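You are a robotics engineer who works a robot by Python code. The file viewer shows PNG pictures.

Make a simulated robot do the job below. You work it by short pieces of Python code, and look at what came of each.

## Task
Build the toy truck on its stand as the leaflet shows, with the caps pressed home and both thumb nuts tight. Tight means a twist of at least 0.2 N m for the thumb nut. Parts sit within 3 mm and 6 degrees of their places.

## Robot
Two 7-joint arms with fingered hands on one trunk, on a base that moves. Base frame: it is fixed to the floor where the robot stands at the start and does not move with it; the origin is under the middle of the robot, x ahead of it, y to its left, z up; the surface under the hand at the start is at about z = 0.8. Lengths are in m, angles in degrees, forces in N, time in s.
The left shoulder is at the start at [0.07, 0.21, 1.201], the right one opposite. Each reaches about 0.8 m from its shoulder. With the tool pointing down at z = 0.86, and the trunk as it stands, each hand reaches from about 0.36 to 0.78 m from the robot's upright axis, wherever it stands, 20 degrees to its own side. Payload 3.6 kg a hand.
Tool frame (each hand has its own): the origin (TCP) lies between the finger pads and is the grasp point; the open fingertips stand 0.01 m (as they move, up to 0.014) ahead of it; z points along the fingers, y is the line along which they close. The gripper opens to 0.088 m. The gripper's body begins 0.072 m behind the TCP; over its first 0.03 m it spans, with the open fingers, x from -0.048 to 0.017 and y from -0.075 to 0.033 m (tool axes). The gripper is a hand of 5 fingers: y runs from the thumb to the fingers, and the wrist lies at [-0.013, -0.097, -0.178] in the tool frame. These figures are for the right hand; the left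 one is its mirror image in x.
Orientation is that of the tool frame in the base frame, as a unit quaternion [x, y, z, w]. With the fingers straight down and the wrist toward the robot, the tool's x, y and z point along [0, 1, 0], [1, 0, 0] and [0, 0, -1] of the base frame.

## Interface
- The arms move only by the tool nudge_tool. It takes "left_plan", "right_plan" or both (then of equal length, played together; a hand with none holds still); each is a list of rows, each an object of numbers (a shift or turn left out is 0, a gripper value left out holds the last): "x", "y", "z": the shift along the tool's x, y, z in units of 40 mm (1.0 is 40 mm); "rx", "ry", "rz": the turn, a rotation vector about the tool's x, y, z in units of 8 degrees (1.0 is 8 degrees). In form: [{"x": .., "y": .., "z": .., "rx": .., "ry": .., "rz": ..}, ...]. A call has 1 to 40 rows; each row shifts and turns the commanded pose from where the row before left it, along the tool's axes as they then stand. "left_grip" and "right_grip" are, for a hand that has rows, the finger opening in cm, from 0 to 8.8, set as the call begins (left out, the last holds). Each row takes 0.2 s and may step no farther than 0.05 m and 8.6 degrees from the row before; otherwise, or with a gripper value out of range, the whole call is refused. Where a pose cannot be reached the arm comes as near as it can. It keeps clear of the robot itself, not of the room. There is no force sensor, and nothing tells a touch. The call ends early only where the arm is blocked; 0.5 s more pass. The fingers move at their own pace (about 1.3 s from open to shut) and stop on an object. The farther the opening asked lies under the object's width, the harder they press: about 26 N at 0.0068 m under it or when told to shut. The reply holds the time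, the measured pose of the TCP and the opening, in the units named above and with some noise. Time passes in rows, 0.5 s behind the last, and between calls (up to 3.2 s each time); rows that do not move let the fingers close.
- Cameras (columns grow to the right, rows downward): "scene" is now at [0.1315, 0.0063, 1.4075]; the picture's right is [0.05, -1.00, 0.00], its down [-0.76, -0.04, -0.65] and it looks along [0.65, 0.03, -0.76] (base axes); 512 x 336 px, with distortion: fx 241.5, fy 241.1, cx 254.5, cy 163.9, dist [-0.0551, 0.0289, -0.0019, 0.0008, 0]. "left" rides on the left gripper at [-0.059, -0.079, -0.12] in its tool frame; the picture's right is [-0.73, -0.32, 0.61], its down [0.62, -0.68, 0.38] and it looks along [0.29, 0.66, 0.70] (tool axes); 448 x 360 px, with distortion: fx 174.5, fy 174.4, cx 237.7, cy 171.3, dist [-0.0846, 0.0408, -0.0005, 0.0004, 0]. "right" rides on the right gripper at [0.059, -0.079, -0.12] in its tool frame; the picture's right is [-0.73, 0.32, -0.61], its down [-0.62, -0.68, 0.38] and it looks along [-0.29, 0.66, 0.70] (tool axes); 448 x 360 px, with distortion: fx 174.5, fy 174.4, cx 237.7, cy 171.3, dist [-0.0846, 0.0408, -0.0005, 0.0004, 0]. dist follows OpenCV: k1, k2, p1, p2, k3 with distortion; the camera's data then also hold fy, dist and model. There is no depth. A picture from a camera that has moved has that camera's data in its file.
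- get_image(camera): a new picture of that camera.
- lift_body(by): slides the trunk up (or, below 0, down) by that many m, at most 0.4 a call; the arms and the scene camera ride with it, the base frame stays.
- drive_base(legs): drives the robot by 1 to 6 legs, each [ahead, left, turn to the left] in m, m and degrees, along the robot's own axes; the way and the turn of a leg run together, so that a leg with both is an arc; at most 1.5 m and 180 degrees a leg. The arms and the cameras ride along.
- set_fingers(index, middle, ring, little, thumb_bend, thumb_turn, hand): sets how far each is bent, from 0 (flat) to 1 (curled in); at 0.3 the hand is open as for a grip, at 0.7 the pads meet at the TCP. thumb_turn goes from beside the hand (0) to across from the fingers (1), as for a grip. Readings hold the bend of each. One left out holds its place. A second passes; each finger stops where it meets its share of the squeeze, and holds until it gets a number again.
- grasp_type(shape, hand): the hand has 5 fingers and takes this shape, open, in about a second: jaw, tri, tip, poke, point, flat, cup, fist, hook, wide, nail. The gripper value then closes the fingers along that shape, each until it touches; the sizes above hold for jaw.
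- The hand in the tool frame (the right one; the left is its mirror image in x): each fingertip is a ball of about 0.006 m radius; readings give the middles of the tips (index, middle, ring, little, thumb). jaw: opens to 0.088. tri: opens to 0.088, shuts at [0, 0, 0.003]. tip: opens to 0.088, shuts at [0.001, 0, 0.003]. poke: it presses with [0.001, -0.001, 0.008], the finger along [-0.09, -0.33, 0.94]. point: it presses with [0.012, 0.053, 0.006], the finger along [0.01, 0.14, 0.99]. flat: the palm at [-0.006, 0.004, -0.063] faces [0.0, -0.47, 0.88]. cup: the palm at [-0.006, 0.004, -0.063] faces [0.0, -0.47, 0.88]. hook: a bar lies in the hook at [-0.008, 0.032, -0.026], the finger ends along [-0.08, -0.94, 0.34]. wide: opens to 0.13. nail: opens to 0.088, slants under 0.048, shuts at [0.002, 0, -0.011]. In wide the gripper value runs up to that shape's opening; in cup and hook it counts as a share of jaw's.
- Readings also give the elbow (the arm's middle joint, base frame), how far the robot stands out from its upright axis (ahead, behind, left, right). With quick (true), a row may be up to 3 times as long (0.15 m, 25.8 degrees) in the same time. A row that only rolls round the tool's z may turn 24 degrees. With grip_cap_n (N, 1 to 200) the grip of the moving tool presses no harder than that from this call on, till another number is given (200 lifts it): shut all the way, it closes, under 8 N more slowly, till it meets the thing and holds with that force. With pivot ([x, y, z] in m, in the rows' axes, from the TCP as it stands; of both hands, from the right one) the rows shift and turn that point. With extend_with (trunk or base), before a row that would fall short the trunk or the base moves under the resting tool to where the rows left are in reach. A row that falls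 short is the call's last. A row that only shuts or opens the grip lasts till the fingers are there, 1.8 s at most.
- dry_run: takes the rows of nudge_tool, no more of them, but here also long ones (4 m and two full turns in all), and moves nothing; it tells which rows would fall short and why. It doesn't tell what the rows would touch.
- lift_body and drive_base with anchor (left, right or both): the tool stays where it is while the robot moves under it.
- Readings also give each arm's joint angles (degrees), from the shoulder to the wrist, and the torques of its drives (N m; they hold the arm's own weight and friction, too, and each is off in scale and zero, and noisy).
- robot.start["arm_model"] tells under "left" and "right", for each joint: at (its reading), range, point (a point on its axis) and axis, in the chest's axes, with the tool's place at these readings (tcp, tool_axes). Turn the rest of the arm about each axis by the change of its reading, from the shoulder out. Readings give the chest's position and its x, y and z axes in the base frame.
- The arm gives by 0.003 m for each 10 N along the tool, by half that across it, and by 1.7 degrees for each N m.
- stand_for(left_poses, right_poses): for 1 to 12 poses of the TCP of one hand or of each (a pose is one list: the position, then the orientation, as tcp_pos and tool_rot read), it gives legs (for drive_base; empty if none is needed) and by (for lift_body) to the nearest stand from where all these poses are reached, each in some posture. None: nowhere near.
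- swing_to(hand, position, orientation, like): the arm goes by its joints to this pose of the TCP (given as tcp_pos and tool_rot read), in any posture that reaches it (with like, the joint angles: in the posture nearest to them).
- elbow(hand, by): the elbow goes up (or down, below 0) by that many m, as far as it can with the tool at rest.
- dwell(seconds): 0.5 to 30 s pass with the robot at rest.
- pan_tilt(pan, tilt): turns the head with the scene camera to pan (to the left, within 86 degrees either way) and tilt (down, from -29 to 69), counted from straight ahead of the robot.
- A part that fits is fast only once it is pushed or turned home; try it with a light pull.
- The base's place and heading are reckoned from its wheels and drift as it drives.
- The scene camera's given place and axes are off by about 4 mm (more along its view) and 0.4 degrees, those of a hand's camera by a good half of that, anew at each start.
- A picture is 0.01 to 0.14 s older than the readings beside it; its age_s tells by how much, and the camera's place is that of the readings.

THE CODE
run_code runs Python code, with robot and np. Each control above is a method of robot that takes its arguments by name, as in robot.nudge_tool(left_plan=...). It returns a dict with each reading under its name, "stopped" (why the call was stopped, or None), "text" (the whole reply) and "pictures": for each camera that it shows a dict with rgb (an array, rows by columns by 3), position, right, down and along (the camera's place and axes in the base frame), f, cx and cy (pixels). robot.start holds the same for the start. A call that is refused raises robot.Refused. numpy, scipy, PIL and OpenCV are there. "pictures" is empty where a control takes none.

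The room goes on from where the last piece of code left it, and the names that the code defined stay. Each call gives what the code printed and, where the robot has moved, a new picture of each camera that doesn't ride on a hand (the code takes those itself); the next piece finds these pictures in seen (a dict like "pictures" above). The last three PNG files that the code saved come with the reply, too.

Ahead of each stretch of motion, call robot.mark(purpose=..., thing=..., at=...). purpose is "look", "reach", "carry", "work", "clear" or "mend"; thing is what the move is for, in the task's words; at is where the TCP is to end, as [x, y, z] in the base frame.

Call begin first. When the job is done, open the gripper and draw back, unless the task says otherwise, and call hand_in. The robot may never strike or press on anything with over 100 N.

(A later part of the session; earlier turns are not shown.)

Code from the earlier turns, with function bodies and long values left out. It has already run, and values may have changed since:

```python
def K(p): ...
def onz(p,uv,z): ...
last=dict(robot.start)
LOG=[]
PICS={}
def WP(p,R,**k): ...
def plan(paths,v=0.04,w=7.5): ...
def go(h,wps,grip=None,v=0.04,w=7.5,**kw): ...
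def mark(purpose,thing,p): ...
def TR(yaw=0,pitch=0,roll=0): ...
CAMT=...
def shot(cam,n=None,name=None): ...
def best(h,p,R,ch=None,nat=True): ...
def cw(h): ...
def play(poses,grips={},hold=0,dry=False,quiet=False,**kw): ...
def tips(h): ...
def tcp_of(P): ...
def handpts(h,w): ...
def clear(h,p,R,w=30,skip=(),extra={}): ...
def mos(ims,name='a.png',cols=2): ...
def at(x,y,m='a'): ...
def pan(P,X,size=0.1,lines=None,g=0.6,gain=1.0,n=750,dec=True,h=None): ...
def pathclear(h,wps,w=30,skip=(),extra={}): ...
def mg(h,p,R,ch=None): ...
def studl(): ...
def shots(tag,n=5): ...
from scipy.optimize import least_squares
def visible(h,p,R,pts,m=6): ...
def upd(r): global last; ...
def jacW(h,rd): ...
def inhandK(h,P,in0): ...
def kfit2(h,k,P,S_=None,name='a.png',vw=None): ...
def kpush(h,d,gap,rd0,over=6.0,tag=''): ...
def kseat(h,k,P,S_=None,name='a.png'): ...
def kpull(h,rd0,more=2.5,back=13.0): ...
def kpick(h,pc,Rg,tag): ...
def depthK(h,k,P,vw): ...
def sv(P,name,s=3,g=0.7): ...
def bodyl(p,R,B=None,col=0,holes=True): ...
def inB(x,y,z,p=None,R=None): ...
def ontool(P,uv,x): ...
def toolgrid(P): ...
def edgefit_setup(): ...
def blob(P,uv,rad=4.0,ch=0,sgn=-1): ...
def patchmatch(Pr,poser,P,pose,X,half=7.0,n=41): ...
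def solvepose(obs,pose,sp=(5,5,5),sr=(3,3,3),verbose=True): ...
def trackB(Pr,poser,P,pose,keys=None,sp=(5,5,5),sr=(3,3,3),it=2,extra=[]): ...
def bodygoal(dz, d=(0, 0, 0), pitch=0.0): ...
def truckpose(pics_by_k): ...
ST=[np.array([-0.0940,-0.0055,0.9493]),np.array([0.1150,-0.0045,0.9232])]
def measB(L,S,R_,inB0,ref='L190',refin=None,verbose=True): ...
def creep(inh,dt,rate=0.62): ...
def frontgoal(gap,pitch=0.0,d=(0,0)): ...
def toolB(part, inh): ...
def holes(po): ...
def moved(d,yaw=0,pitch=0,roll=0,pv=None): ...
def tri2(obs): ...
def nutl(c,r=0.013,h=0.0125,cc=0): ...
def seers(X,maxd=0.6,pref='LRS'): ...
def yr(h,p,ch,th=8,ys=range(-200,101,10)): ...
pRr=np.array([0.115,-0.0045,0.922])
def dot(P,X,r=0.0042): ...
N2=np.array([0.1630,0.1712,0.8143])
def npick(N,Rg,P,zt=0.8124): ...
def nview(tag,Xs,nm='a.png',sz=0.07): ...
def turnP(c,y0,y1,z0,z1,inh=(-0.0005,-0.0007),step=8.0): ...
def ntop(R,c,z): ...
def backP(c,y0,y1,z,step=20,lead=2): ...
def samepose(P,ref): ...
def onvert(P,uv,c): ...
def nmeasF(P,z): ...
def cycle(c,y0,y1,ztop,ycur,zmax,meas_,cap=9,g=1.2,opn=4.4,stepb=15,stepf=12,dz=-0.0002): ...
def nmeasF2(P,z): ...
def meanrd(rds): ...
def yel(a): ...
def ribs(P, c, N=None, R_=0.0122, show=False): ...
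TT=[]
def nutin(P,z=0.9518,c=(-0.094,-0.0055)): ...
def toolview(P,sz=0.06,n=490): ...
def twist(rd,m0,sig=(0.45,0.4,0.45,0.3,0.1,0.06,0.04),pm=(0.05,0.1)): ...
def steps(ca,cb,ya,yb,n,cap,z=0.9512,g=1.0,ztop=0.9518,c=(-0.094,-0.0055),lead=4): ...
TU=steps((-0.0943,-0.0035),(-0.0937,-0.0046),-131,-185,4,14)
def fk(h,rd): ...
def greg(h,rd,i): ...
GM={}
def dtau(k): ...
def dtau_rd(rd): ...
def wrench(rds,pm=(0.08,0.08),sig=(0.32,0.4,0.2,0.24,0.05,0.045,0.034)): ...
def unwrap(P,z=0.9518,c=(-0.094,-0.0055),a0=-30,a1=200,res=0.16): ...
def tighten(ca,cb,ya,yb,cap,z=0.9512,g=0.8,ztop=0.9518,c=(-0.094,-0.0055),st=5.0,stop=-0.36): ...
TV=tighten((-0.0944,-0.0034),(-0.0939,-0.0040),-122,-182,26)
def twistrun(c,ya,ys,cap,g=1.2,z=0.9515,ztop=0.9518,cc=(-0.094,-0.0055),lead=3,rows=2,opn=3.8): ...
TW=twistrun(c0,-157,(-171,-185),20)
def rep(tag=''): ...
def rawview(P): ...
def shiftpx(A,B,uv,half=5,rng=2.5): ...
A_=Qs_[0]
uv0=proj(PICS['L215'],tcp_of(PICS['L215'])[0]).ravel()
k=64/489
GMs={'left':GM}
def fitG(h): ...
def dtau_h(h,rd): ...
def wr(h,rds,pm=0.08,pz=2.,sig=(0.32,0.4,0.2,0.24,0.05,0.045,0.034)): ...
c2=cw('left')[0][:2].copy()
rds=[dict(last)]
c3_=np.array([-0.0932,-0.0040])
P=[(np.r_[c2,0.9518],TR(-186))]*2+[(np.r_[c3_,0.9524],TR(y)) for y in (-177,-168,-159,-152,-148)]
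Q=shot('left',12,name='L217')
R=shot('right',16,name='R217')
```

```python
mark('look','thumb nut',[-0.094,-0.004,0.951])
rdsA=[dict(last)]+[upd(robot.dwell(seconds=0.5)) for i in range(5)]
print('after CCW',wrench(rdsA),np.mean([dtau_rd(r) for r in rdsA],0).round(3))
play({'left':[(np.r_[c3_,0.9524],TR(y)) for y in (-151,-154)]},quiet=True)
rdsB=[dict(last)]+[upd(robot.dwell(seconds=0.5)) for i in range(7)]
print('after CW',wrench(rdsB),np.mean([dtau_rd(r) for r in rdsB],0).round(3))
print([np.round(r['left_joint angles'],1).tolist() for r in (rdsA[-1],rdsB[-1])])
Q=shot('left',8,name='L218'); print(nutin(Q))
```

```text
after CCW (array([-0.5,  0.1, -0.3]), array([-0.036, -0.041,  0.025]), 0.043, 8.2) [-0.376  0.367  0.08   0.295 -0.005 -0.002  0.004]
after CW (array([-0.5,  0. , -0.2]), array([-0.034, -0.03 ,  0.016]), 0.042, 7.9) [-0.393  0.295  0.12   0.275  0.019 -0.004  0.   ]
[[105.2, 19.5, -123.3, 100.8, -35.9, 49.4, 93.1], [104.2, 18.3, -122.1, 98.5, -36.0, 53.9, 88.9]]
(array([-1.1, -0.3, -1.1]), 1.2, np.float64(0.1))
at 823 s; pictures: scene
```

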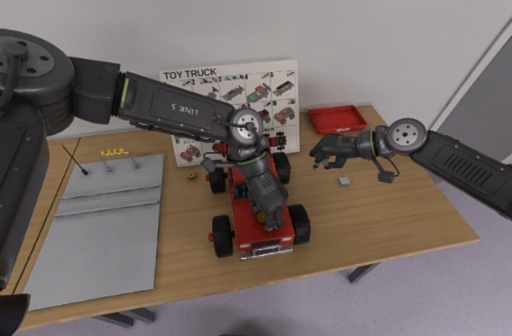

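```python
BASE=np.mean([dtau_rd(r) for r in rdsA+rdsB],0)
def wr2(rds,base=None,pm=0.06):
    base=BASE if base is None else base
    if isinstance(rds,dict): rds=[rds]
    s=np.array((0.3,0.3,0.15,0.18,0.04,0.03,0.034)); s=np.sqrt(s**2/len(rds)+s**2*0.1)
    J=jacW('left',rds[-1]); dt=np.mean([dtau_rd(r) for r in rds],0)-base
    A=np.r_[J/s[:,None],np.diag([1/15,1/15,1/15,1/pm,1/pm,1/2.])]; b=np.r_[dt/s,np.zeros(6)]
    x=np.linalg.lstsq(A,b,rcond=None)[0]; C=np.linalg.inv(A.T@A)
    return x[:3].round(1),x[3:].round(3),round(float(np.sqrt(C[5,5])),3)
for nm,rr in (('20a',[x[1] for x in TT[:2]]),('14',[x[1] for x in TU[:2]]),('26',[x[1] for x in TV[2:5]]),('20b',[x[1] for x in TW]),('20c',rds)):
    print(nm,[wr2(r)[1][2] for r in rr])
def bite(c,z,y0,ys,g=1.35,cap=26,nrd=3,ztop=0.9518,cc=(-0.094,-0.0055),base=None,goal=-0.27):
    p=np.r_[c,z]; y=y0; out=[]
    play({'left':[(p,TR(y0))]*3},{'left':g},grip_cap_n=9,quiet=True)
    for i,y2 in enumerate(ys):
        n=max(1,int(round(abs(y2-y)/6))); P=[(p,TR(y+(y2-y)*t)) for t in np.arange(1,n+1)/n]; y=y2
        play({'left':P},quiet=True,**({'grip_cap_n':cap} if i==0 else {}))
        rr=[dict(last)]+[upd(robot.dwell(seconds=0.5)) for k_ in range(nrd-1)]
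        Q=shot('left',2); w=wr2(rr,base); Fx=float(w[0]@TR(y2)[:,0]); out.append((Q,rr))
        print(last['t'],y2,nutin(Q,ztop,cc),w,[wr2(r,base)[1][2] for r in rr],'Fx',round(Fx,1),'w',last['left_grip_width'],(np.array(last['left_fingertips'])[[0,1,4]]*1000).round(1).tolist())
        if abs(Fx)>5.5 or abs(last['left_fingertips'][4][0])>0.006 or w[1][2]<goal: break
    return out
mark('work','thumb nut',[-0.094,-0.004,0.951])
TX=bite(c3_,0.9516,-154,(-166,-173,-180,-187))
mos([rawview(q) for q,_ in TX],'a.png',2)
```

```text
20a [np.float64(-0.185), np.float64(-0.201)]
14 [np.float64(-0.119), np.float64(-0.168)]
26 [np.float64(-0.205), np.float64(-0.176), np.float64(-0.156)]
20b [np.float64(-0.111), np.float64(-0.168)]
20c [np.float64(-0.171), np.float64(-0.078), np.float64(-0.079), np.float64(-0.075), np.float64(-0.046)]
827.2 -166 (array([-1.3, -0.3, -2.4]), 1.5, np.float64(0.09)) (array([-0. ,  0.7, -0. ]), array([ 0.034,  0.032, -0.11 ]), 0.035) [np.float64(-0.134), np.float64(-0.056), np.float64(-0.104)] Fx -0.7 w 0.0169 [[-8.1, 14.7, 4.1], [8.0, 14.2, 3.9], [-0.5, -16.0, 2.0]]
829.1 -173 (array([-1.5, -0.3, -2. ]), 1.1, np.float64(0.07)) (array([-1.9,  1.7,  0.3]), array([-0.006,  0.011, -0.182]), 0.034) [np.float64(-0.223), np.float64(-0.196), np.float64(-0.129)] Fx -1.9 w 0.0169 [[-8.1, 14.7, 4.1], [7.5, 12.5, 3.4], [-1.0, -16.4, 1.6]]
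831.0 -180 (array([-3.3,  0.2, -1.1]), 0.8, np.float64(0.05)) (array([0.9, 6.5, 0.2]), array([ 0.039,  0.009, -0.093]), 0.034) [np.float64(-0.17), np.float64(-0.087), np.float64(0.007)] Fx -6.5 w 0.0161 [[-8.1, 14.7, 4.1], [7.6, 11.7, 1.7], [4.7, -14.6, 2.0]]
at 831 s; pictures: scene, a.png
```

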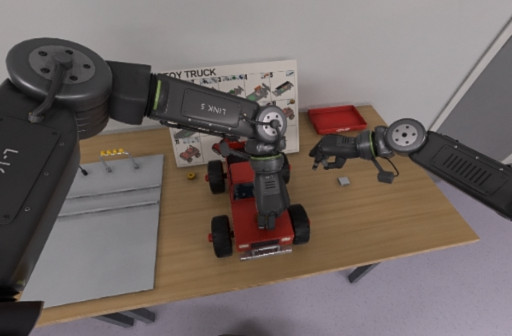

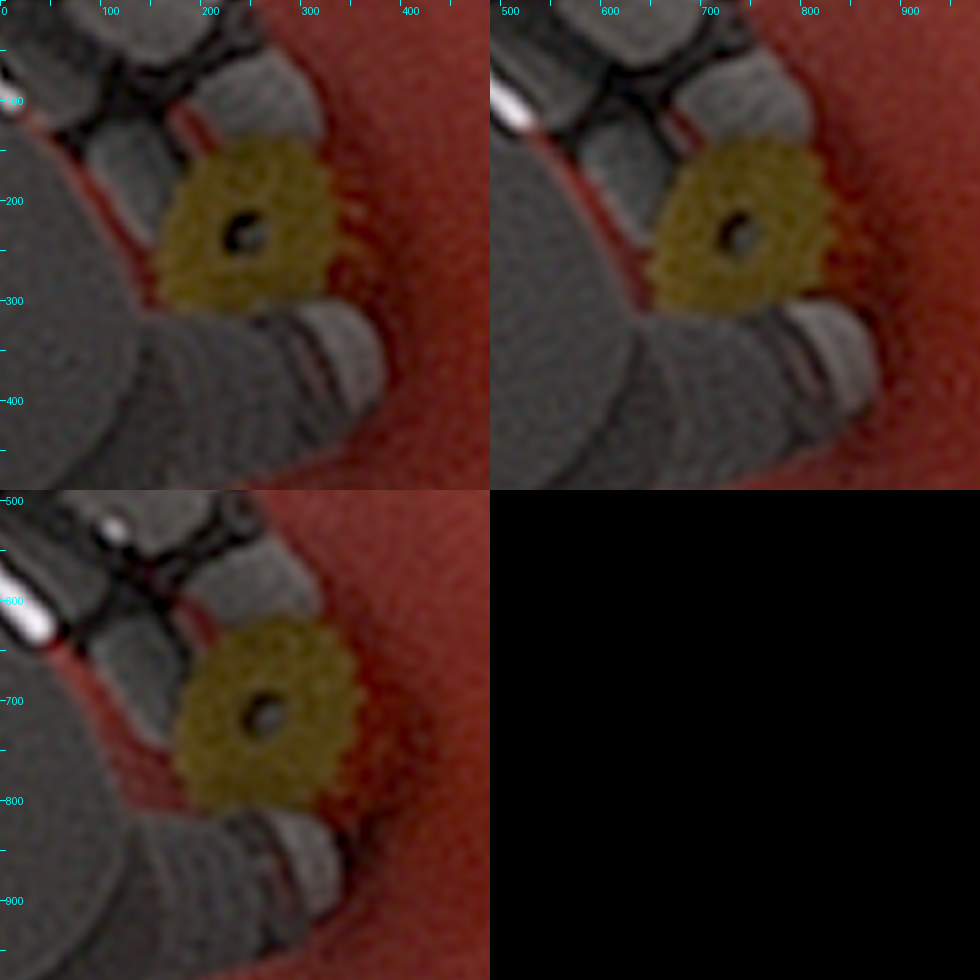

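```python
print([wr2(r)[1][2] for r in rdsA],[wr2(r)[1][2] for r in rdsB])
ptsR=[ST[1],ST[1]+[-0.025,0,0.04],ST[1]+[0.025,0,0.04],ST[1]+[0.0,0,-0.012],np.array([0.067,0.04,0.915]),np.array([0.067,0.04,1.0])]
out=[]
for yaw in (50,60,70,80,90):
  for pit in (0,10,20):
   for rol in (0,10,20):
    for cu in (0.04,0.07,0.1):
      for cv,cz in ((-0.235,1.07),(-0.25,1.09)):
        Rr=TR(yaw,pit,rol); c=np.array([cu,cv,cz]); p=c-Rr@CAMT['right'][0]
        if p[1]<-0.15 and visible('right',p,Rr,ptsR,10):
            cl=clear('right',p,Rr,0)
            if cl[0]>22: out.append((round(float(np.linalg.norm(p-cw('right')[0])),3),yaw,pit,rol,cu,cz,p.round(3).tolist(),mg('right',p,Rr),cl[:2]))
for o in sorted(out)[:25]: print(o)
print([(y,best('left',pRr,TR(y))[:2],clear('left',pRr,TR(y),36,skip=('studR','bed','bulkR','deck'))[:2]) for y in range(50,-161,-15)])
```

```text
[np.float64(0.108), np.float64(-0.057), np.float64(-0.023), np.float64(0.017), np.float64(-0.026), np.float64(-0.0)] [np.float64(-0.071), np.float64(-0.022), np.float64(0.02), np.float64(0.047), np.float64(0.015), np.float64(0.002), np.float64(-0.013), np.float64(0.002)]
(0.075, 70, 0, 20, 0.04, 1.09, [0.081, -0.18, 0.957], 1, (66, 'wRR'))
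(0.077, 70, 0, 20, 0.04, 1.07, [0.081, -0.165, 0.937], 4, (41, 'wRR'))
(0.08, 70, 10, 20, 0.04, 1.09, [0.089, -0.159, 0.973], 0, (65, 'wRR'))
(0.084, 80, 0, 10, 0.04, 1.09, [0.091, -0.178, 0.961], 5, (67, 'wRR'))
(0.085, 80, 0, 10, 0.04, 1.07, [0.091, -0.163, 0.941], 7, (42, 'wRR'))
(0.089, 60, 0, 20, 0.04, 1.07, [0.093, -0.173, 0.937], 10, (47, 'wRR'))
(0.089, 60, 0, 20, 0.04, 1.09, [0.093, -0.188, 0.957], 8, (71, 'wRR'))
(0.091, 80, 0, 20, 0.07, 1.09, [0.098, -0.174, 0.957], -99, (60, 'wRR'))
(0.094, 80, 0, 20, 0.07, 1.07, [0.098, -0.159, 0.937], -99, (36, 'wRR'))
(0.096, 60, 10, 20, 0.04, 1.07, [0.104, -0.154, 0.953], 11, (46, 'wRR'))
(0.096, 60, 10, 20, 0.04, 1.09, [0.104, -0.169, 0.973], 8, (71, 'wRR'))
(0.097, 70, 0, 10, 0.04, 1.07, [0.103, -0.173, 0.941], 13, (49, 'wRR'))
(0.098, 70, 0, 10, 0.04, 1.09, [0.103, -0.188, 0.961], 10, (74, 'wRR'))
(0.099, 90, 0, 10, 0.07, 1.09, [0.108, -0.17, 0.961], -99, (61, 'wRR'))
(0.1, 50, 0, 20, 0.04, 1.07, [0.103, -0.183, 0.937], 17, (55, 'wRR'))
(0.101, 50, 0, 20, 0.04, 1.09, [0.103, -0.198, 0.957], 15, (79, 'wRR'))
(0.101, 70, 10, 10, 0.04, 1.07, [0.11, -0.153, 0.957], 12, (49, 'wRR'))
(0.101, 90, 0, 10, 0.07, 1.07, [0.108, -0.155, 0.941], -99, (36, 'wRR'))
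(0.102, 70, 10, 10, 0.04, 1.09, [0.11, -0.168, 0.977], 9, (74, 'wRR'))
(0.104, 70, 0, 20, 0.07, 1.09, [0.111, -0.18, 0.957], -99, (66, 'wRR'))
(0.105, 80, 0, 0, 0.04, 1.07, [0.112, -0.167, 0.95], 16, (50, 'wRR'))
(0.106, 70, 0, 20, 0.07, 1.07, [0.111, -0.165, 0.937], -99, (41, 'wRR'))
(0.106, 80, 0, 0, 0.04, 1.09, [0.112, -0.182, 0.97], 14, (75, 'wRR'))
(0.107, 90, 0, 20, 0.1, 1.09, [0.115, -0.17, 0.957], -99, (57, 'wRR'))
(0.108, 60, 20, 20, 0.04, 1.09, [0.113, -0.153, 0.992], 8, (81, 'wRR'))
[(50, (6, [105, -8, -139, 68, 97, -75, 134]), (6, 'tail')), (35, (11, [106, -2, -136, 77, 85, -70, 129]), (3, 'tail')), (20, (14, [106, 4, -133, 84, 74, -66, 122]), (1, 'tail')), (5, (19, [103, 11, -128, 90, 63, -62, 111]), (1, 'tail')), (-10, (24, [100, 18, -123, 93, 55, -57, 97]), (1, 'tail')), (-25, (30, [95, 24, -117, 94, 53, -50, 79]), (2, 'tail')), (-40, (36, [90, 29, -109, 93, 57, -45, 56]), (4, 'tail')), (-55, (41, [86, 31, -103, 89, 70, -40, 27]), (9, 'tail')), (-70, (43, [86, 31, -104, 84, 91, -37, -4]), (12, 'bedR')), (-85, (40, [88, 28, -107, 76, 114, -39, -36]), (12, 'bedR')), (-100, (33, [89, 24, -110, 67, 131, -48, -62]), (12, 'bedR')), (-115, (21, [89, 18, -111, 56, 140, -60, -82]), (13, 'bedR')), (-130, (8, [90, 9, -121, 42, 153, -73, -101]), (11, 'tail')), (-145, (-99, None), (6, 'tail')), (-160, (-99, None), (2, 'tail'))]
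at 831 s; pictures: none, as the robot has not moved
```

```python
def hh(pl,Rl,pr,Rr,wl=36,wr_=0):
    A=handpts('left',wl); B=handpts('right',wr_); XA=A[:,:3]@Rl.T+pl; XB=B[:,:3]@Rr.T+pr
    return round(float((np.linalg.norm(XA[:,None]-XB[None],axis=2)-A[:,3:]-B[:,3]).min()*1000))
pO=np.array([0.103,-0.19,0.94]); RO=TR(50,0,20)
print([(y,hh(pRr,TR(y),pO,RO)) for y in (35,25,10,-10,-60,-120)], visible('right',pO,RO,ptsR,10), mg('right',pO,RO))
p,Rr=cw('left')
Rg=TR(-5)
wl=[WP(p+[0,0,0.001],Rr,v=0.0005),WP(p+[0,0,0.025],TR(-176),v=0.012),WP([-0.07,0.04,1.01],TR(-130)),WP([0.02,0.14,1.0],TR(-70)),WP([0.14,0.178,0.93],TR(-20)),WP([N2[0]-0.001,N2[1],0.845],Rg,v=0.025)]
P=plan({'left':wl,'right':[WP(pO,RO)]},0.04,8.4)
print(len(P['left']),[clear('left',p_,R_,38,skip=('table','mat','studF','hood'))[:2] for p_,R_ in P['left']])
r=play(P,dry=True)
```

```text
[(35, 69), (25, 84), (10, 110), (-10, 134), (-60, 116), (-120, 109)] True 16
32 [(16, 'wind'), (16, 'wind'), (17, 'wind'), (17, 'wind'), (17, 'wind'), (17, 'wind'), (18, 'wind'), (20, 'wind'), (25, 'wind'), (27, 'wind'), (30, 'wind'), (34, 'wind'), (34, 'cab'), (34, 'cab'), (35, 'cab'), (38, 'cab'), (32, 'cab'), (23, 'cab'), (27, 'cab'), (37, 'cab'), (47, 'cab'), (55, 'cab'), (61, 'cab'), (64, 'wRL'), (55, 'wRL'), (49, 'wRL'), (47, 'wRL'), (46, 'wRL'), (49, 'wRL'), (51, 'capRL'), (39, 'leaf'), (31, 'leaf')]
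32 rows: left hand would fall short: row 23, 24, 25, 26, 27, 28, 29, 30, 31, 32 (row 23: joint 3, 7 at its end (1 is at the shoulder); short by 0.016 m and 7.0 degrees; another posture of the arm reaches the last pose; with extend_with the robot looks for a place from which the rows are in reach)
left fingertips at the last pose, as now bent (base frame): [[0.782, 0.24, 0.839], [0.785, 0.256, 0.841], [0.776, 0.274, 0.898], [0.779, 0.284, 0.902], [0.76, 0.262, 0.841]]
right fingertips at the last pose, as now bent (base frame): [[0.607, -0.067, 0.938], [0.617, -0.088, 0.975], [0.623, -0.102, 0.976], [0.629, -0.112, 0.979], [0.61, -0.077, 0.975]]
at 831 s; pictures: scene
```

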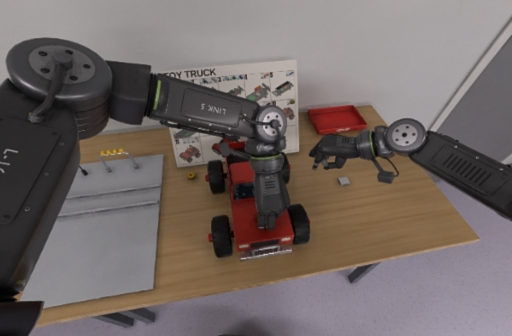

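```python
def mkP(ym,zm):
    wl=[WP(p+[0,0,0.02],TR(-165),v=0.012),WP([-0.092,0.0,zm],TR(ym)),WP([-0.04,0.11,0.99],TR(ym+25)),WP([0.11,0.175,0.93],TR(-15)),WP([N2[0]-0.001,N2[1],0.845],Rg,v=0.025)]
    P=plan({'left':wl,'right':[WP(pO,RO)]},0.04,8.4)
    P['left']=[cw('left')]*2+P['left']; P['right']=[cw('right')]*2+P['right']; return P
for ym,zm in ((-80,0.985),(-60,0.985)):
    P=mkP(ym,zm); print(ym,len(P['left']),min([clear('left',p_,R_,38,skip=('table','mat','studF','hood'))[:2] for p_,R_ in P['left'][3:]]))
    r=play(P,dry=True)
    if 'every row' in r['text']: break
```

```text
-80 28 (21, 'cab')
28 rows: every row is in reach
at 831 s; pictures: scene
```

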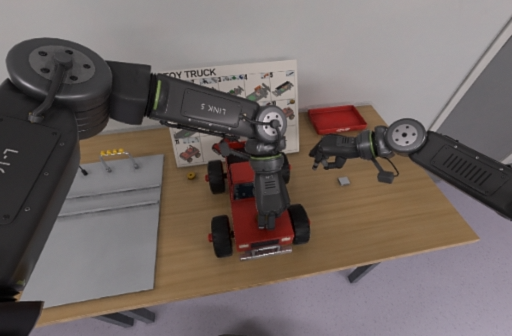

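```python
mark('reach','thumb nut',[N2[0],N2[1],0.8125])
play(P,{'left':3.8},grip_cap_n=9); tips('left')
L,S,R=shots('219')
X=onz(L,dot(L,N2)[0],N2[2]); print(X*1000,tcp_of(L)[0]*1000)
mos([pan(L,N2,0.09,lines=nutl(N2,0.0125,0.01)),pan(R,ST[1],0.16,lines=studl()),pan(S,[0,0,0.92],0.4),pan(R,[0.06,0,0.93],0.3)],'a.png',2)
```

```text
left tcp [0.1631 0.1679 0.8426] err mm [ 1.1 -3.3 -2.4] deg [-0.1  0.1 -0.5] w 0.0389 q [87.7, 40.1, -122.5, 90.5, 40.8, -45.8, 90.5]
right tcp [ 0.1041 -0.1879  0.9393] err mm [ 1.1  2.1 -0.7] deg [-0.1 -0.2  0.1] w 0.0 q [74.7, 24.9, -76.8, 42.1, 116.7, -73.4, -49.1]
tri 0.0389 bend [0.53, 0.52, 0.95, 0.96, 0.54, 1.0] tips [[-7.0, 24.9, 3.2], [6.7, 26.2, 3.1], [21.4, -5.6, -46.8], [30.0, -6.9, -52.4], [0.9, -26.0, 2.9]]
[162.7633 171.2359 814.3   ] [163.243  167.8541 843.91  ]
at 840 s; pictures: scene, a.png
```

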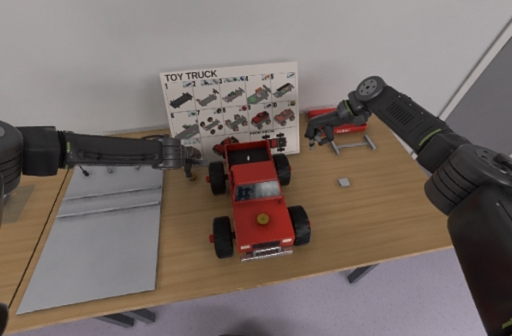

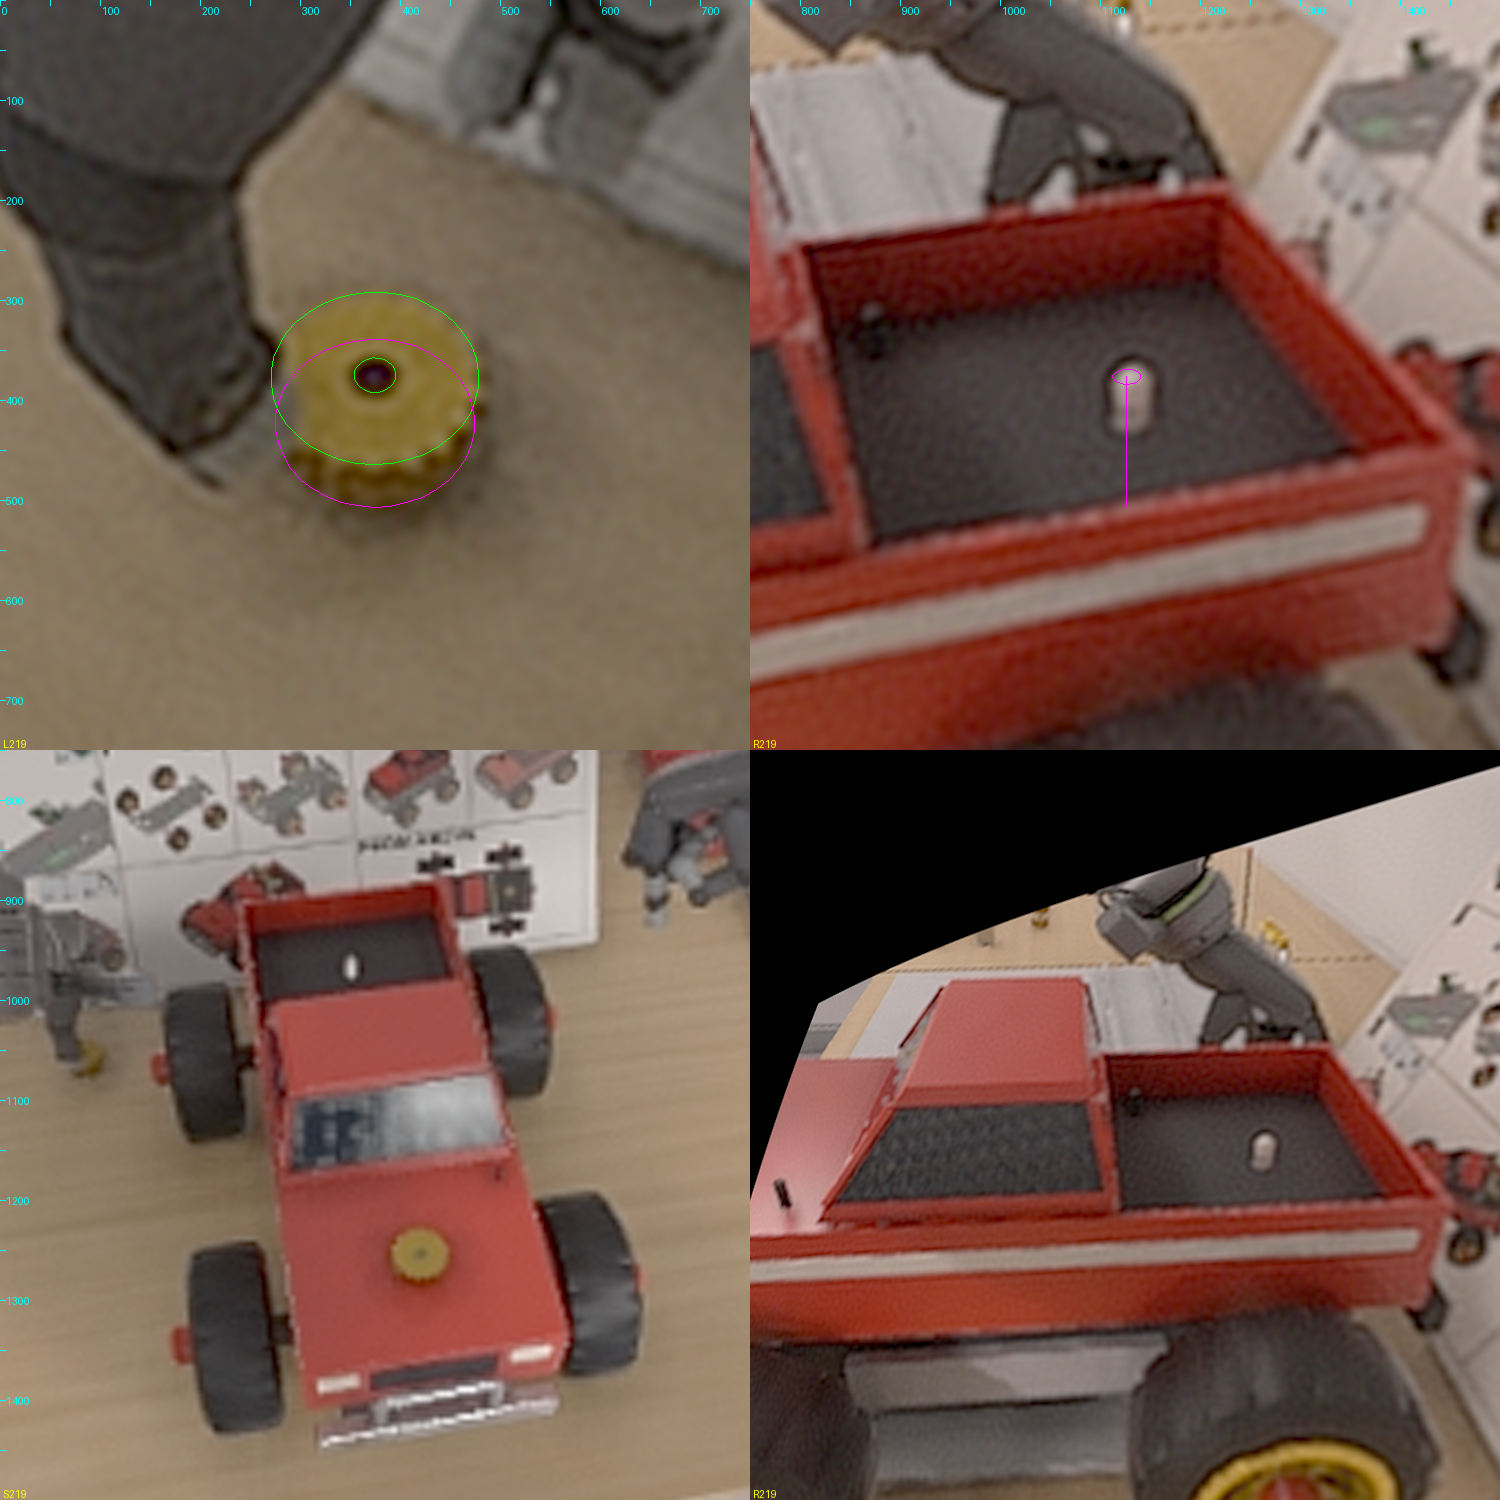

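```python
pg,d,Q=npick(N2,Rg,PICS['L219'],zt=0.8132)
mos([pan(Q,N2,0.08,lines=nutl(N2,0.0125,0.01)),pan(Q,N2,0.16)],'a.png',2)
```

```text
left tcp [0.1626 0.1701 0.8121] err mm [ 1.5 -4.  -2.2] deg [-0.   0.2 -0.5] w 0.0389 q [83.0, 38.8, -121.8, 86.4, 37.4, -43.5, 92.1]
nut [161.3379 170.6116 814.3   ] tcp [163.1712 170.6374 811.9246] corr [-2.5742 -0.4629  1.2754]
at 841 s; pictures: scene, a.png
```

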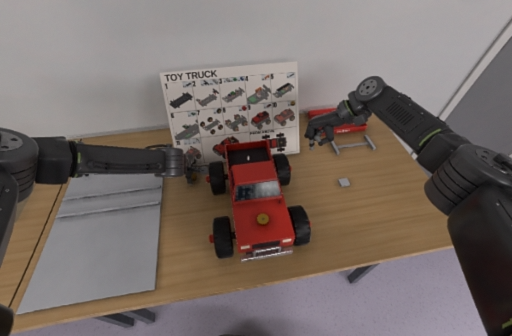

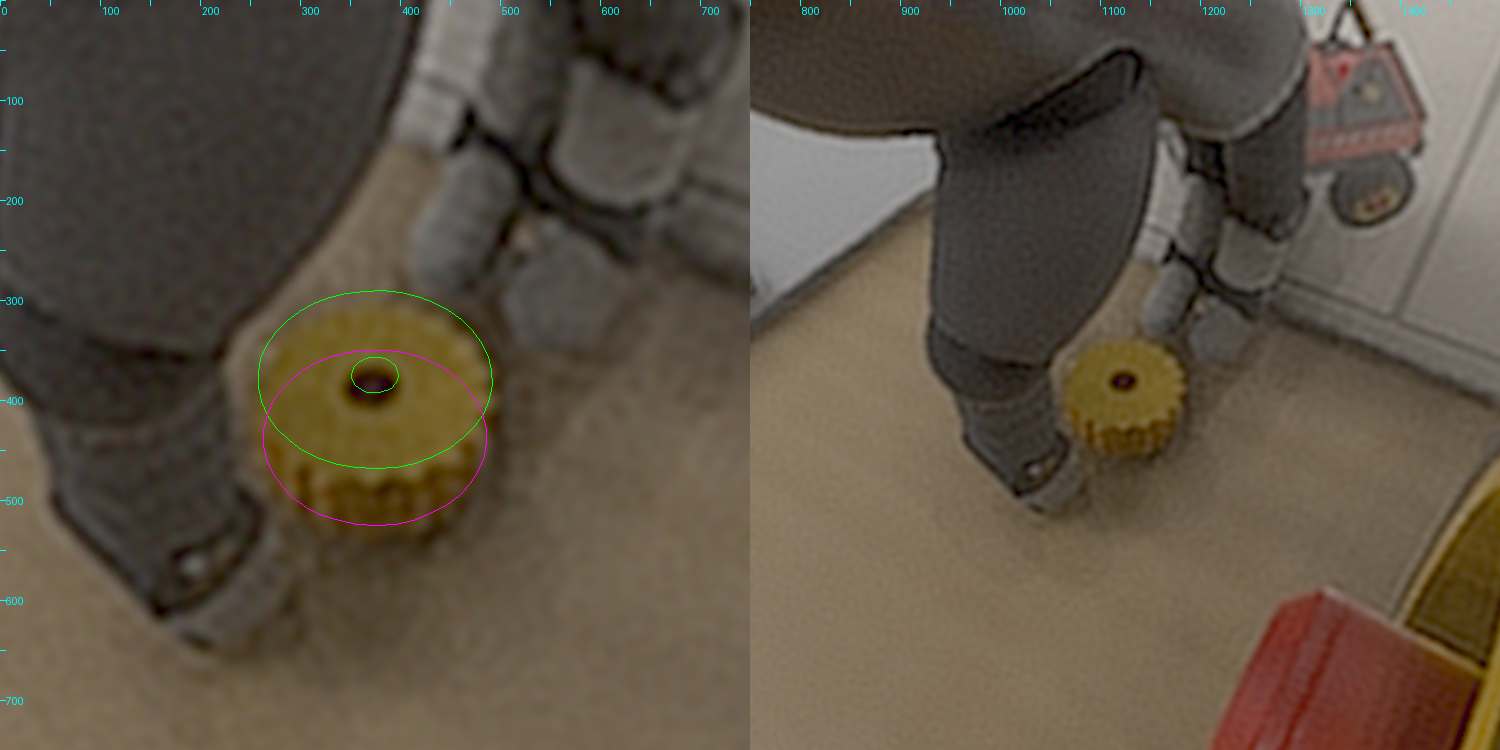

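```python
corr=np.array([-0.0017,-0.0001,0.0006])
go('left',[WP(pg+corr,Rg,v=0.002)],grip=1.2,hold=3,grip_cap_n=9); tips('left')
Qa=shot('left',4,name='Ln2a'); pt,Rt=tcp_of(Qa); X=onz(Qa,dot(Qa,N2)[0],N2[2]); print('nut',X*1000,'inhand',Rt.T@(X-pt)*1000)
if 0.016<last['left_grip_width']<0.022:
    Rs=TR(0)
    wl=[WP(pg+corr+[0,0,0.015],Rg,v=0.006),WP([0.145,0.172,0.89],Rg,v=0.025),WP([0.125,0.125,0.965],TR(-3)),WP([0.113,0.03,0.975],TR(-1),v=0.03),WP([0.1135,-0.003,0.944],Rs,v=0.012)]
    print(pathclear('left',wl,20,skip=('table','mat','studR')))
    r=go('left',wl,dry=True)
    if 'every row' in r['text'] and min(pathclear('left',wl,20,skip=('table','mat','studR')))[0]>8:
        mark('carry','thumb nut',[0.115,-0.0045,0.925])
        go('left',wl); tips('left')
        L,S,R=shots('220')
        pt,Rt=tcp_of(L); X=pt+Rt@np.array([0.0,-0.0003,-0.0015]); print(pt*1000,X*1000)
        mos([pan(L,X-[0,0,0.01],0.07,lines=nutl(X,0.0125,0.01)+studl()),pan(R,X-[0,0,0.01],0.07,lines=nutl(X,0.0125,0.01)+studl()),pan(L,X-[0,0,0.01],0.07),pan(R,X-[0,0,0.01],0.14)],'a.png',2)
```

```text
left tcp [0.1621 0.1701 0.813 ] err mm [ 2.8 -3.9 -1.9] deg [-0.1  0.1 -0.6] w 0.0189 q [83.0, 38.9, -121.7, 87.0, 37.0, -43.9, 92.4]
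tri 0.0189 bend [0.61, 0.6, 0.99, 1.0, 0.62, 1.0] tips [[-6.8, 15.2, 2.6], [7.9, 16.5, 3.1], [20.2, -6.2, -51.8], [29.3, -6.9, -56.8], [0.2, -15.9, 2.2]]
nut [162.8955 171.9005 814.3   ] inhand [ 1.3697  1.1591 -1.5337]
[(25, 'wRL', 22), (31, 'leaf', 5), (34, 'leaf', 5), (41, 'leaf', 5), (45, 'capRL', 10), (45, 'capRL', 9), (32, 'wRL', 0), (35, 'wRL', 0), (46, 'bedL', 0), (27, 'bedL', 0), (24, 'bedL', 9), (25, 'bedL', 1), (25, 'cab', 11), (21, 'cab', 11), (17, 'cab', 11), (16, 'cab', 11)]
16 rows: every row is in reach
left tcp [ 0.1137 -0.0059  0.9417] err mm [ 0.2 -2.9 -2.3] deg [-0.3  0.2 -0.9] w 0.0206 q [95.3, 17.8, -113.8, 91.2, 54.9, -68.7, 99.6]
tri 0.0206 bend [0.63, 0.6, 1.0, 1.0, 0.61, 1.0] tips [[-7.6, 14.8, 3.8], [7.1, 17.3, 2.6], [20.2, -4.0, -54.8], [31.3, -5.4, -58.8], [1.3, -14.9, 2.4]]
[113.1281  -5.38   942.9961] [112.8294  -5.3669 944.4963]
at 847 s; pictures: scene, a.png
```

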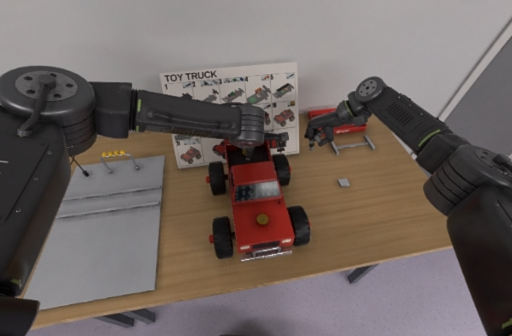

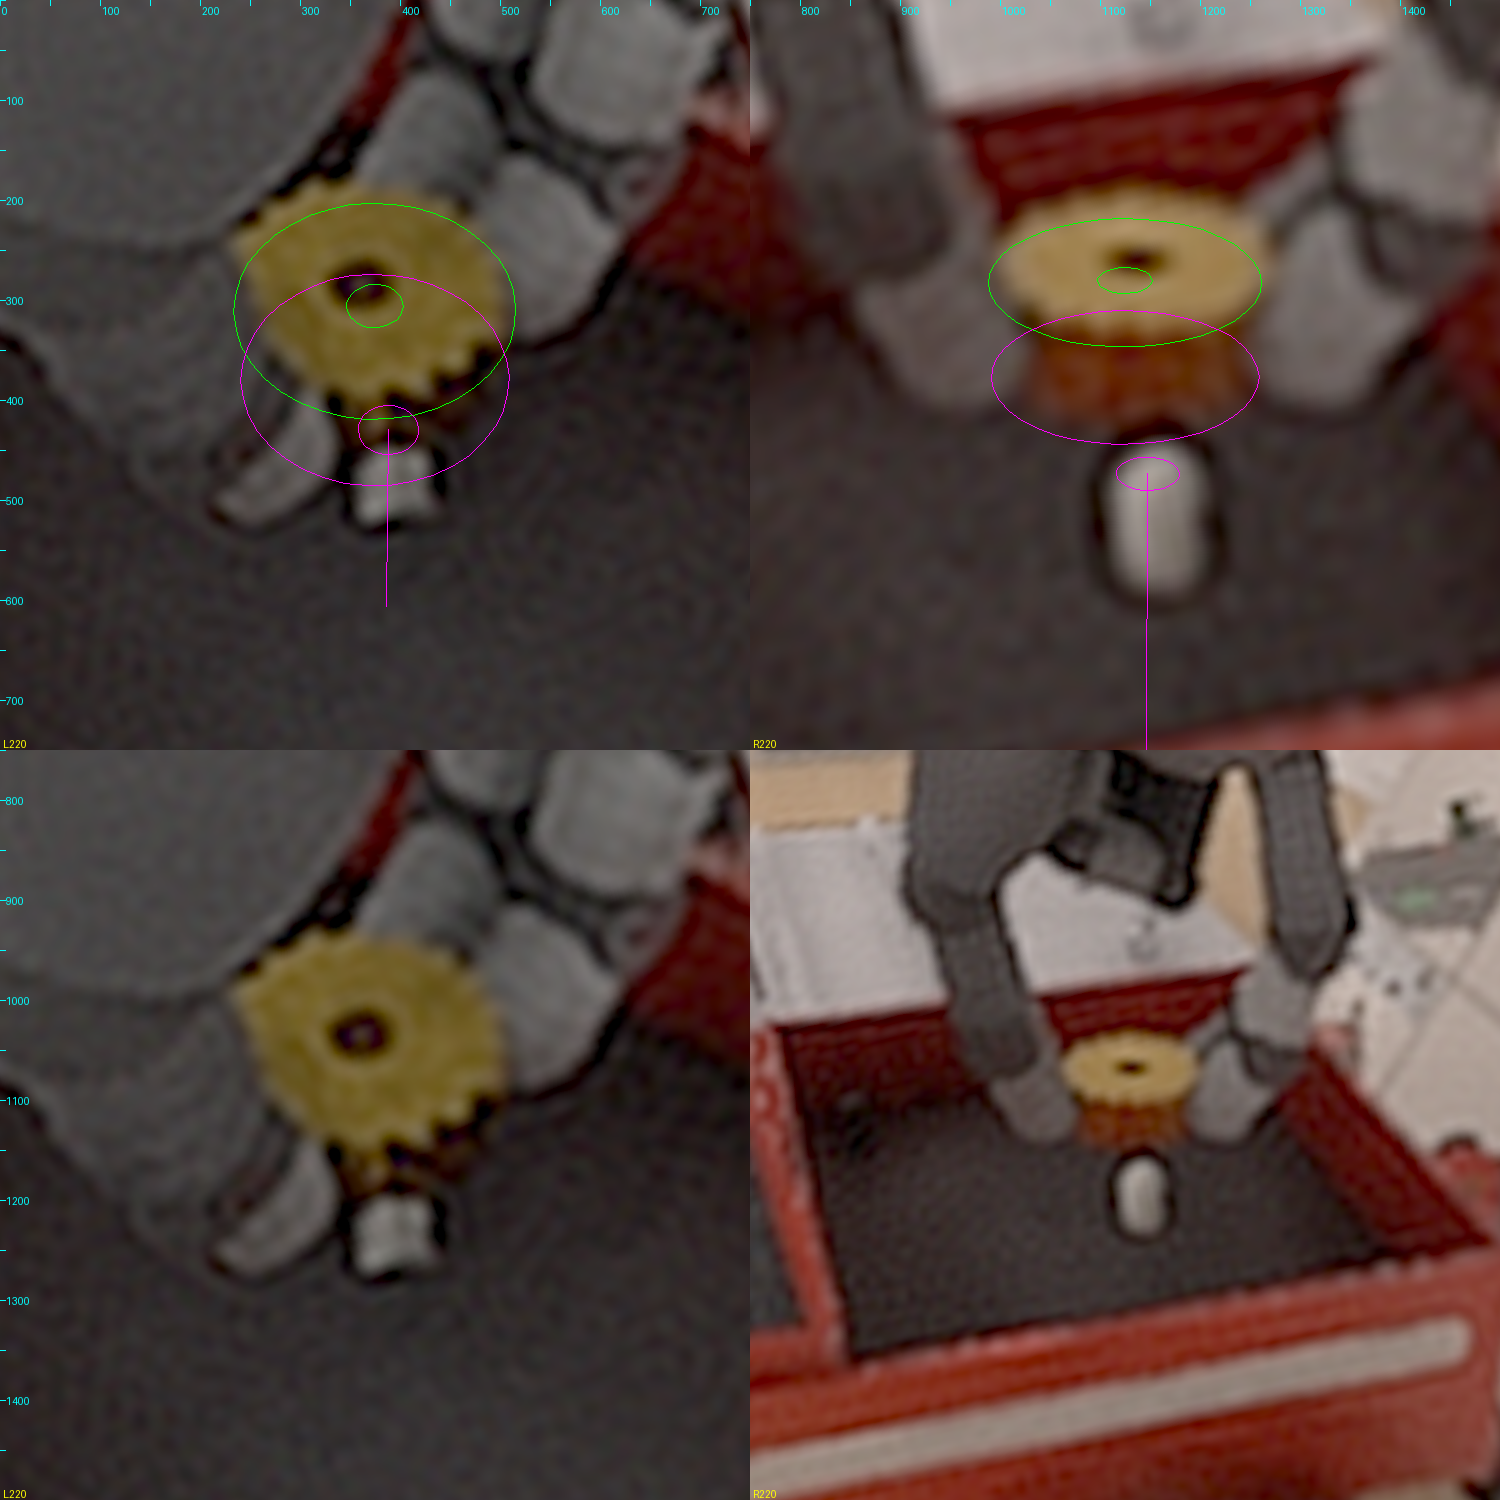

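```python
oN=[(L,dot(L,X+[0.001,0.001,0])[0]),(R,dot(R,X+[0.001,0.001,0.001])[0])]; Yn,e=tri2(oN); print('nut',Yn*1000,e)
oS=[at(392,492),at(1158,545)]; Ys,e=tri2(oS); print('stud',Ys*1000,e)
print([onz(P_,uv,0.916)*1000 for P_,uv in oS],[onz(P_,uv,0.9447)*1000 for P_,uv in oN])
print(ribs(L,Yn,18), cw('left')[0]*1000)
```

```text
nut [114.4851  -2.7208 944.6652] [array([-0.25, -0.27]), array([-0.19,  0.11])]
stud [114.8961  -6.6089 915.2325] [array([-0.69, -0.82]), array([-0.61,  0.27])]
[array([113.285 ,  -7.1647, 916.    ]), array([115.6739,  -6.9053, 916.    ])] [array([114.0716,  -2.8607, 944.7   ]), array([114.831 ,  -2.4133, 944.7   ])]
(18, -2.2, np.float64(0.13), array([114.3,  -3. , 944.7]), np.float64(12.32), 186) [113.3507  -3.0036 944.    ]
at 847 s; pictures: none, as the robot has not moved
```

```python
pc=cw('left')[0]+[0.0011,-0.0025,-0.0058]
go('left',[WP(pc,Rs,v=0.003)])
L=shot('left',10,name='L221'); R=shot('right',12,name='R221'); rd0=dict(last)
X=Yn+[0.0011,-0.0025,-0.0058]; oN=[(L,dot(L,X)[0]),(R,dot(R,X)[0])]; Yn2,e=tri2(oN); print('nut',Yn2*1000,e)
ax=[(np.array([Yn2,Yn2-[0,0,0.032]]),0)]
mos([pan(L,Yn2-[0,0,0.012],0.05,lines=ax),pan(R,Yn2-[0,0,0.012],0.05,lines=ax)],'a.png',2)
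```

```text
left tcp [ 0.1147 -0.008   0.9371] err mm [ 0.2 -2.5 -1.1] deg [ 0.4  0.1 -0.3] w 0.0206 q [94.6, 16.8, -113.9, 89.7, 54.8, -69.0, 99.6]
nut [116.9723  -4.5953 937.9753] [array([-0.53, -0.57]), array([-0.4 ,  0.24])]
at 848 s; pictures: scene, a.png
```

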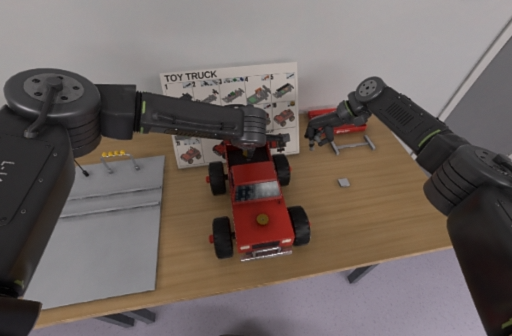

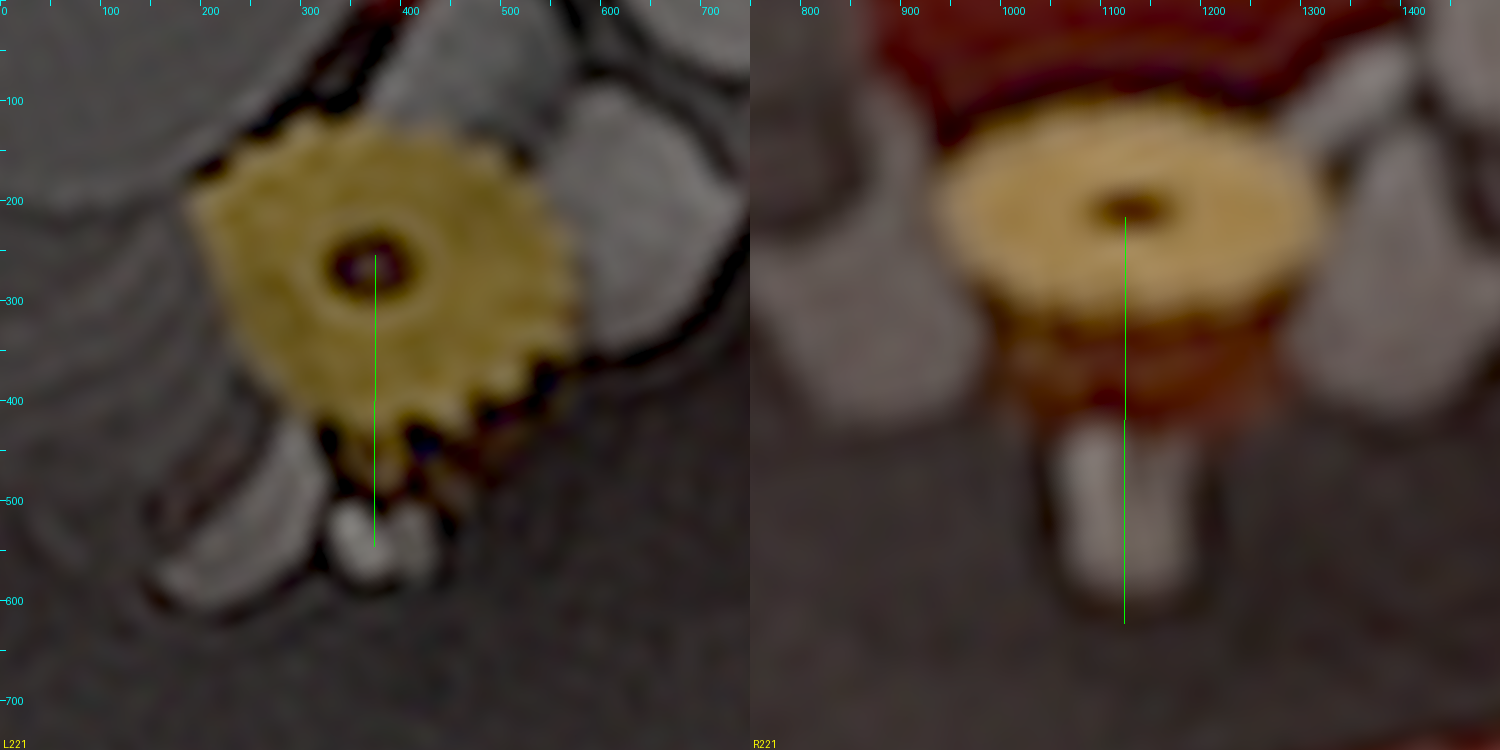

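```python
pc=cw('left')[0]+[-0.0006,-0.0011,-0.0092]
go('left',[WP(pc+[0,0,0.007],Rs,v=0.002),WP(pc,Rs,v=0.003)]); rd1=dict(last); print(wr('left',rd0),wr('left',rd1)); tips('left')
L=shot('left',10,name='L222'); R=shot('right',12,name='R222')
X=np.array([0.1158,-0.005,0.930]); oN=[(L,dot(L,X)[0]),(R,dot(R,X)[0])]; Yn3,e=tri2(oN); print('nut',Yn3*1000,e, ntop(R,(0.1158,-0.005),0.930))
ax=[(np.array([Yn3,Yn3-[0,0,0.022]]),0)]
mos([pan(L,Yn3-[0,0,0.008],0.05,lines=ax),pan(R,Yn3-[0,0,0.008],0.09,lines=ax)],'a.png',2)
```

```text
left tcp [ 0.1144 -0.009   0.9282] err mm [ 0.5 -2.4 -0.8] deg [ 0.4  0.1 -0.3] w 0.0194 q [93.4, 16.4, -114.2, 88.9, 53.8, -68.6, 100.1]
(array([-0.6,  0.4,  1.1]), array([0.01, 0.03, 0.02])) (array([ 1. , -2. , -2.1]), array([ 0.02, -0.04,  0.02]))
tri 0.0194 bend [0.62, 0.6, 1.0, 1.0, 0.62, 1.0] tips [[-7.6, 14.8, 3.8], [6.9, 16.0, 4.1], [20.2, -4.0, -54.8], [31.3, -5.4, -58.8], [0.5, -15.9, 1.7]]
nut [116.396   -5.8199 929.2641] [array([-0.26, -0.25]), array([-0.18,  0.11])] [116.7927  -5.3277 929.1739]
at 850 s; pictures: scene, a.png
```

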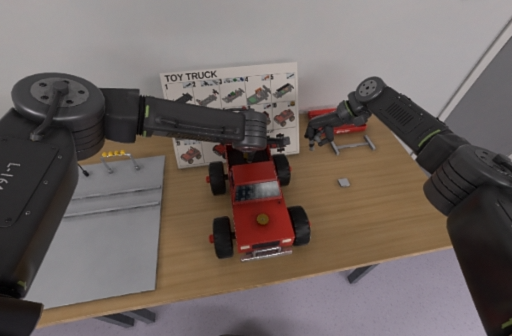

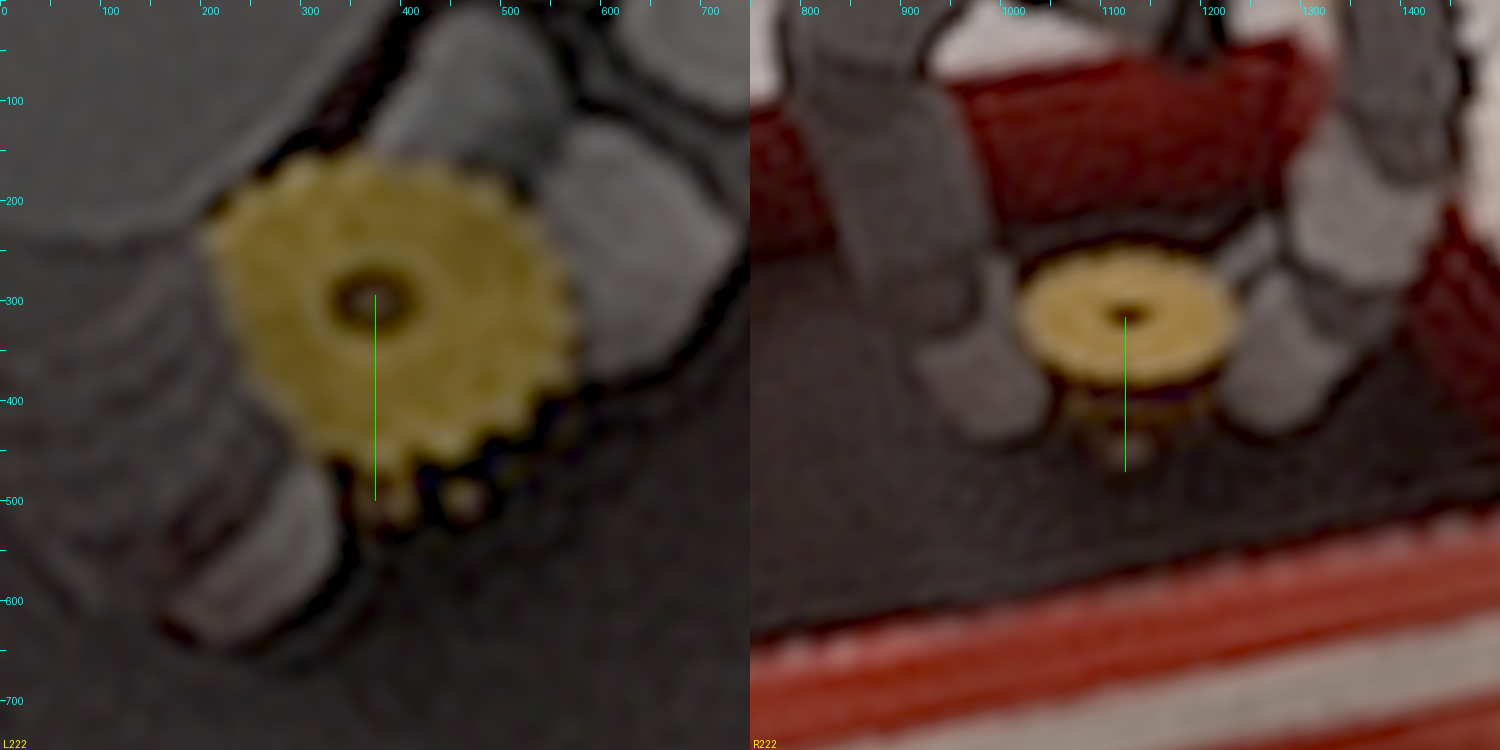

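```python
pcur=cw('left')[0].copy(); print(pcur)
cR=np.array([0.1152,-0.0056])
P=[(np.r_[pcur[:2]+(cR-pcur[:2])*t,pcur[2]-0.0006*t],TR(-115*t)) for t in np.arange(1,15)/14]
r=play({'left':P},dry=True)
assert 'every row' in r['text']
mark('work','thumb nut',P[-1][0])
play({'left':P}); tips('left')
Qa=shot('left',6); R=shot('right',10,name='R223'); refR=R
print(wr('left',last),nutin(Qa,0.929,(0.1158,-0.005)),ntop(R,(0.1158,-0.005),0.929))
mos([rawview(Qa),pan(R,[0.1158,-0.005,0.922],0.09,n=490)],'a.png',2)
```

```text
[ 0.1139 -0.0066  0.929 ]
14 rows: every row is in reach
left tcp [ 0.1145 -0.0068  0.9269] err mm [-0.7 -1.2 -1.5] deg [-0.1 -0.2 -0.2] w 0.0199 q [79.2, 17.5, -91.3, 52.5, 120.8, -67.4, -76.7]
tri 0.0199 bend [0.63, 0.61, 1.0, 1.0, 0.61, 1.0] tips [[-7.6, 14.8, 3.8], [6.9, 14.8, 3.2], [20.2, -4.0, -54.8], [31.3, -5.4, -58.8], [0.1, -16.3, 2.1]]
(array([ 4.8, -4.7, -1. ]), array([ 0.05, -0.  , -0.1 ])) (array([ 0.3,  0.6, -1.6]), -5.9, np.float64(0.03)) [118.2408  -5.8357 924.9671]
at 853 s; pictures: scene, a.png
```

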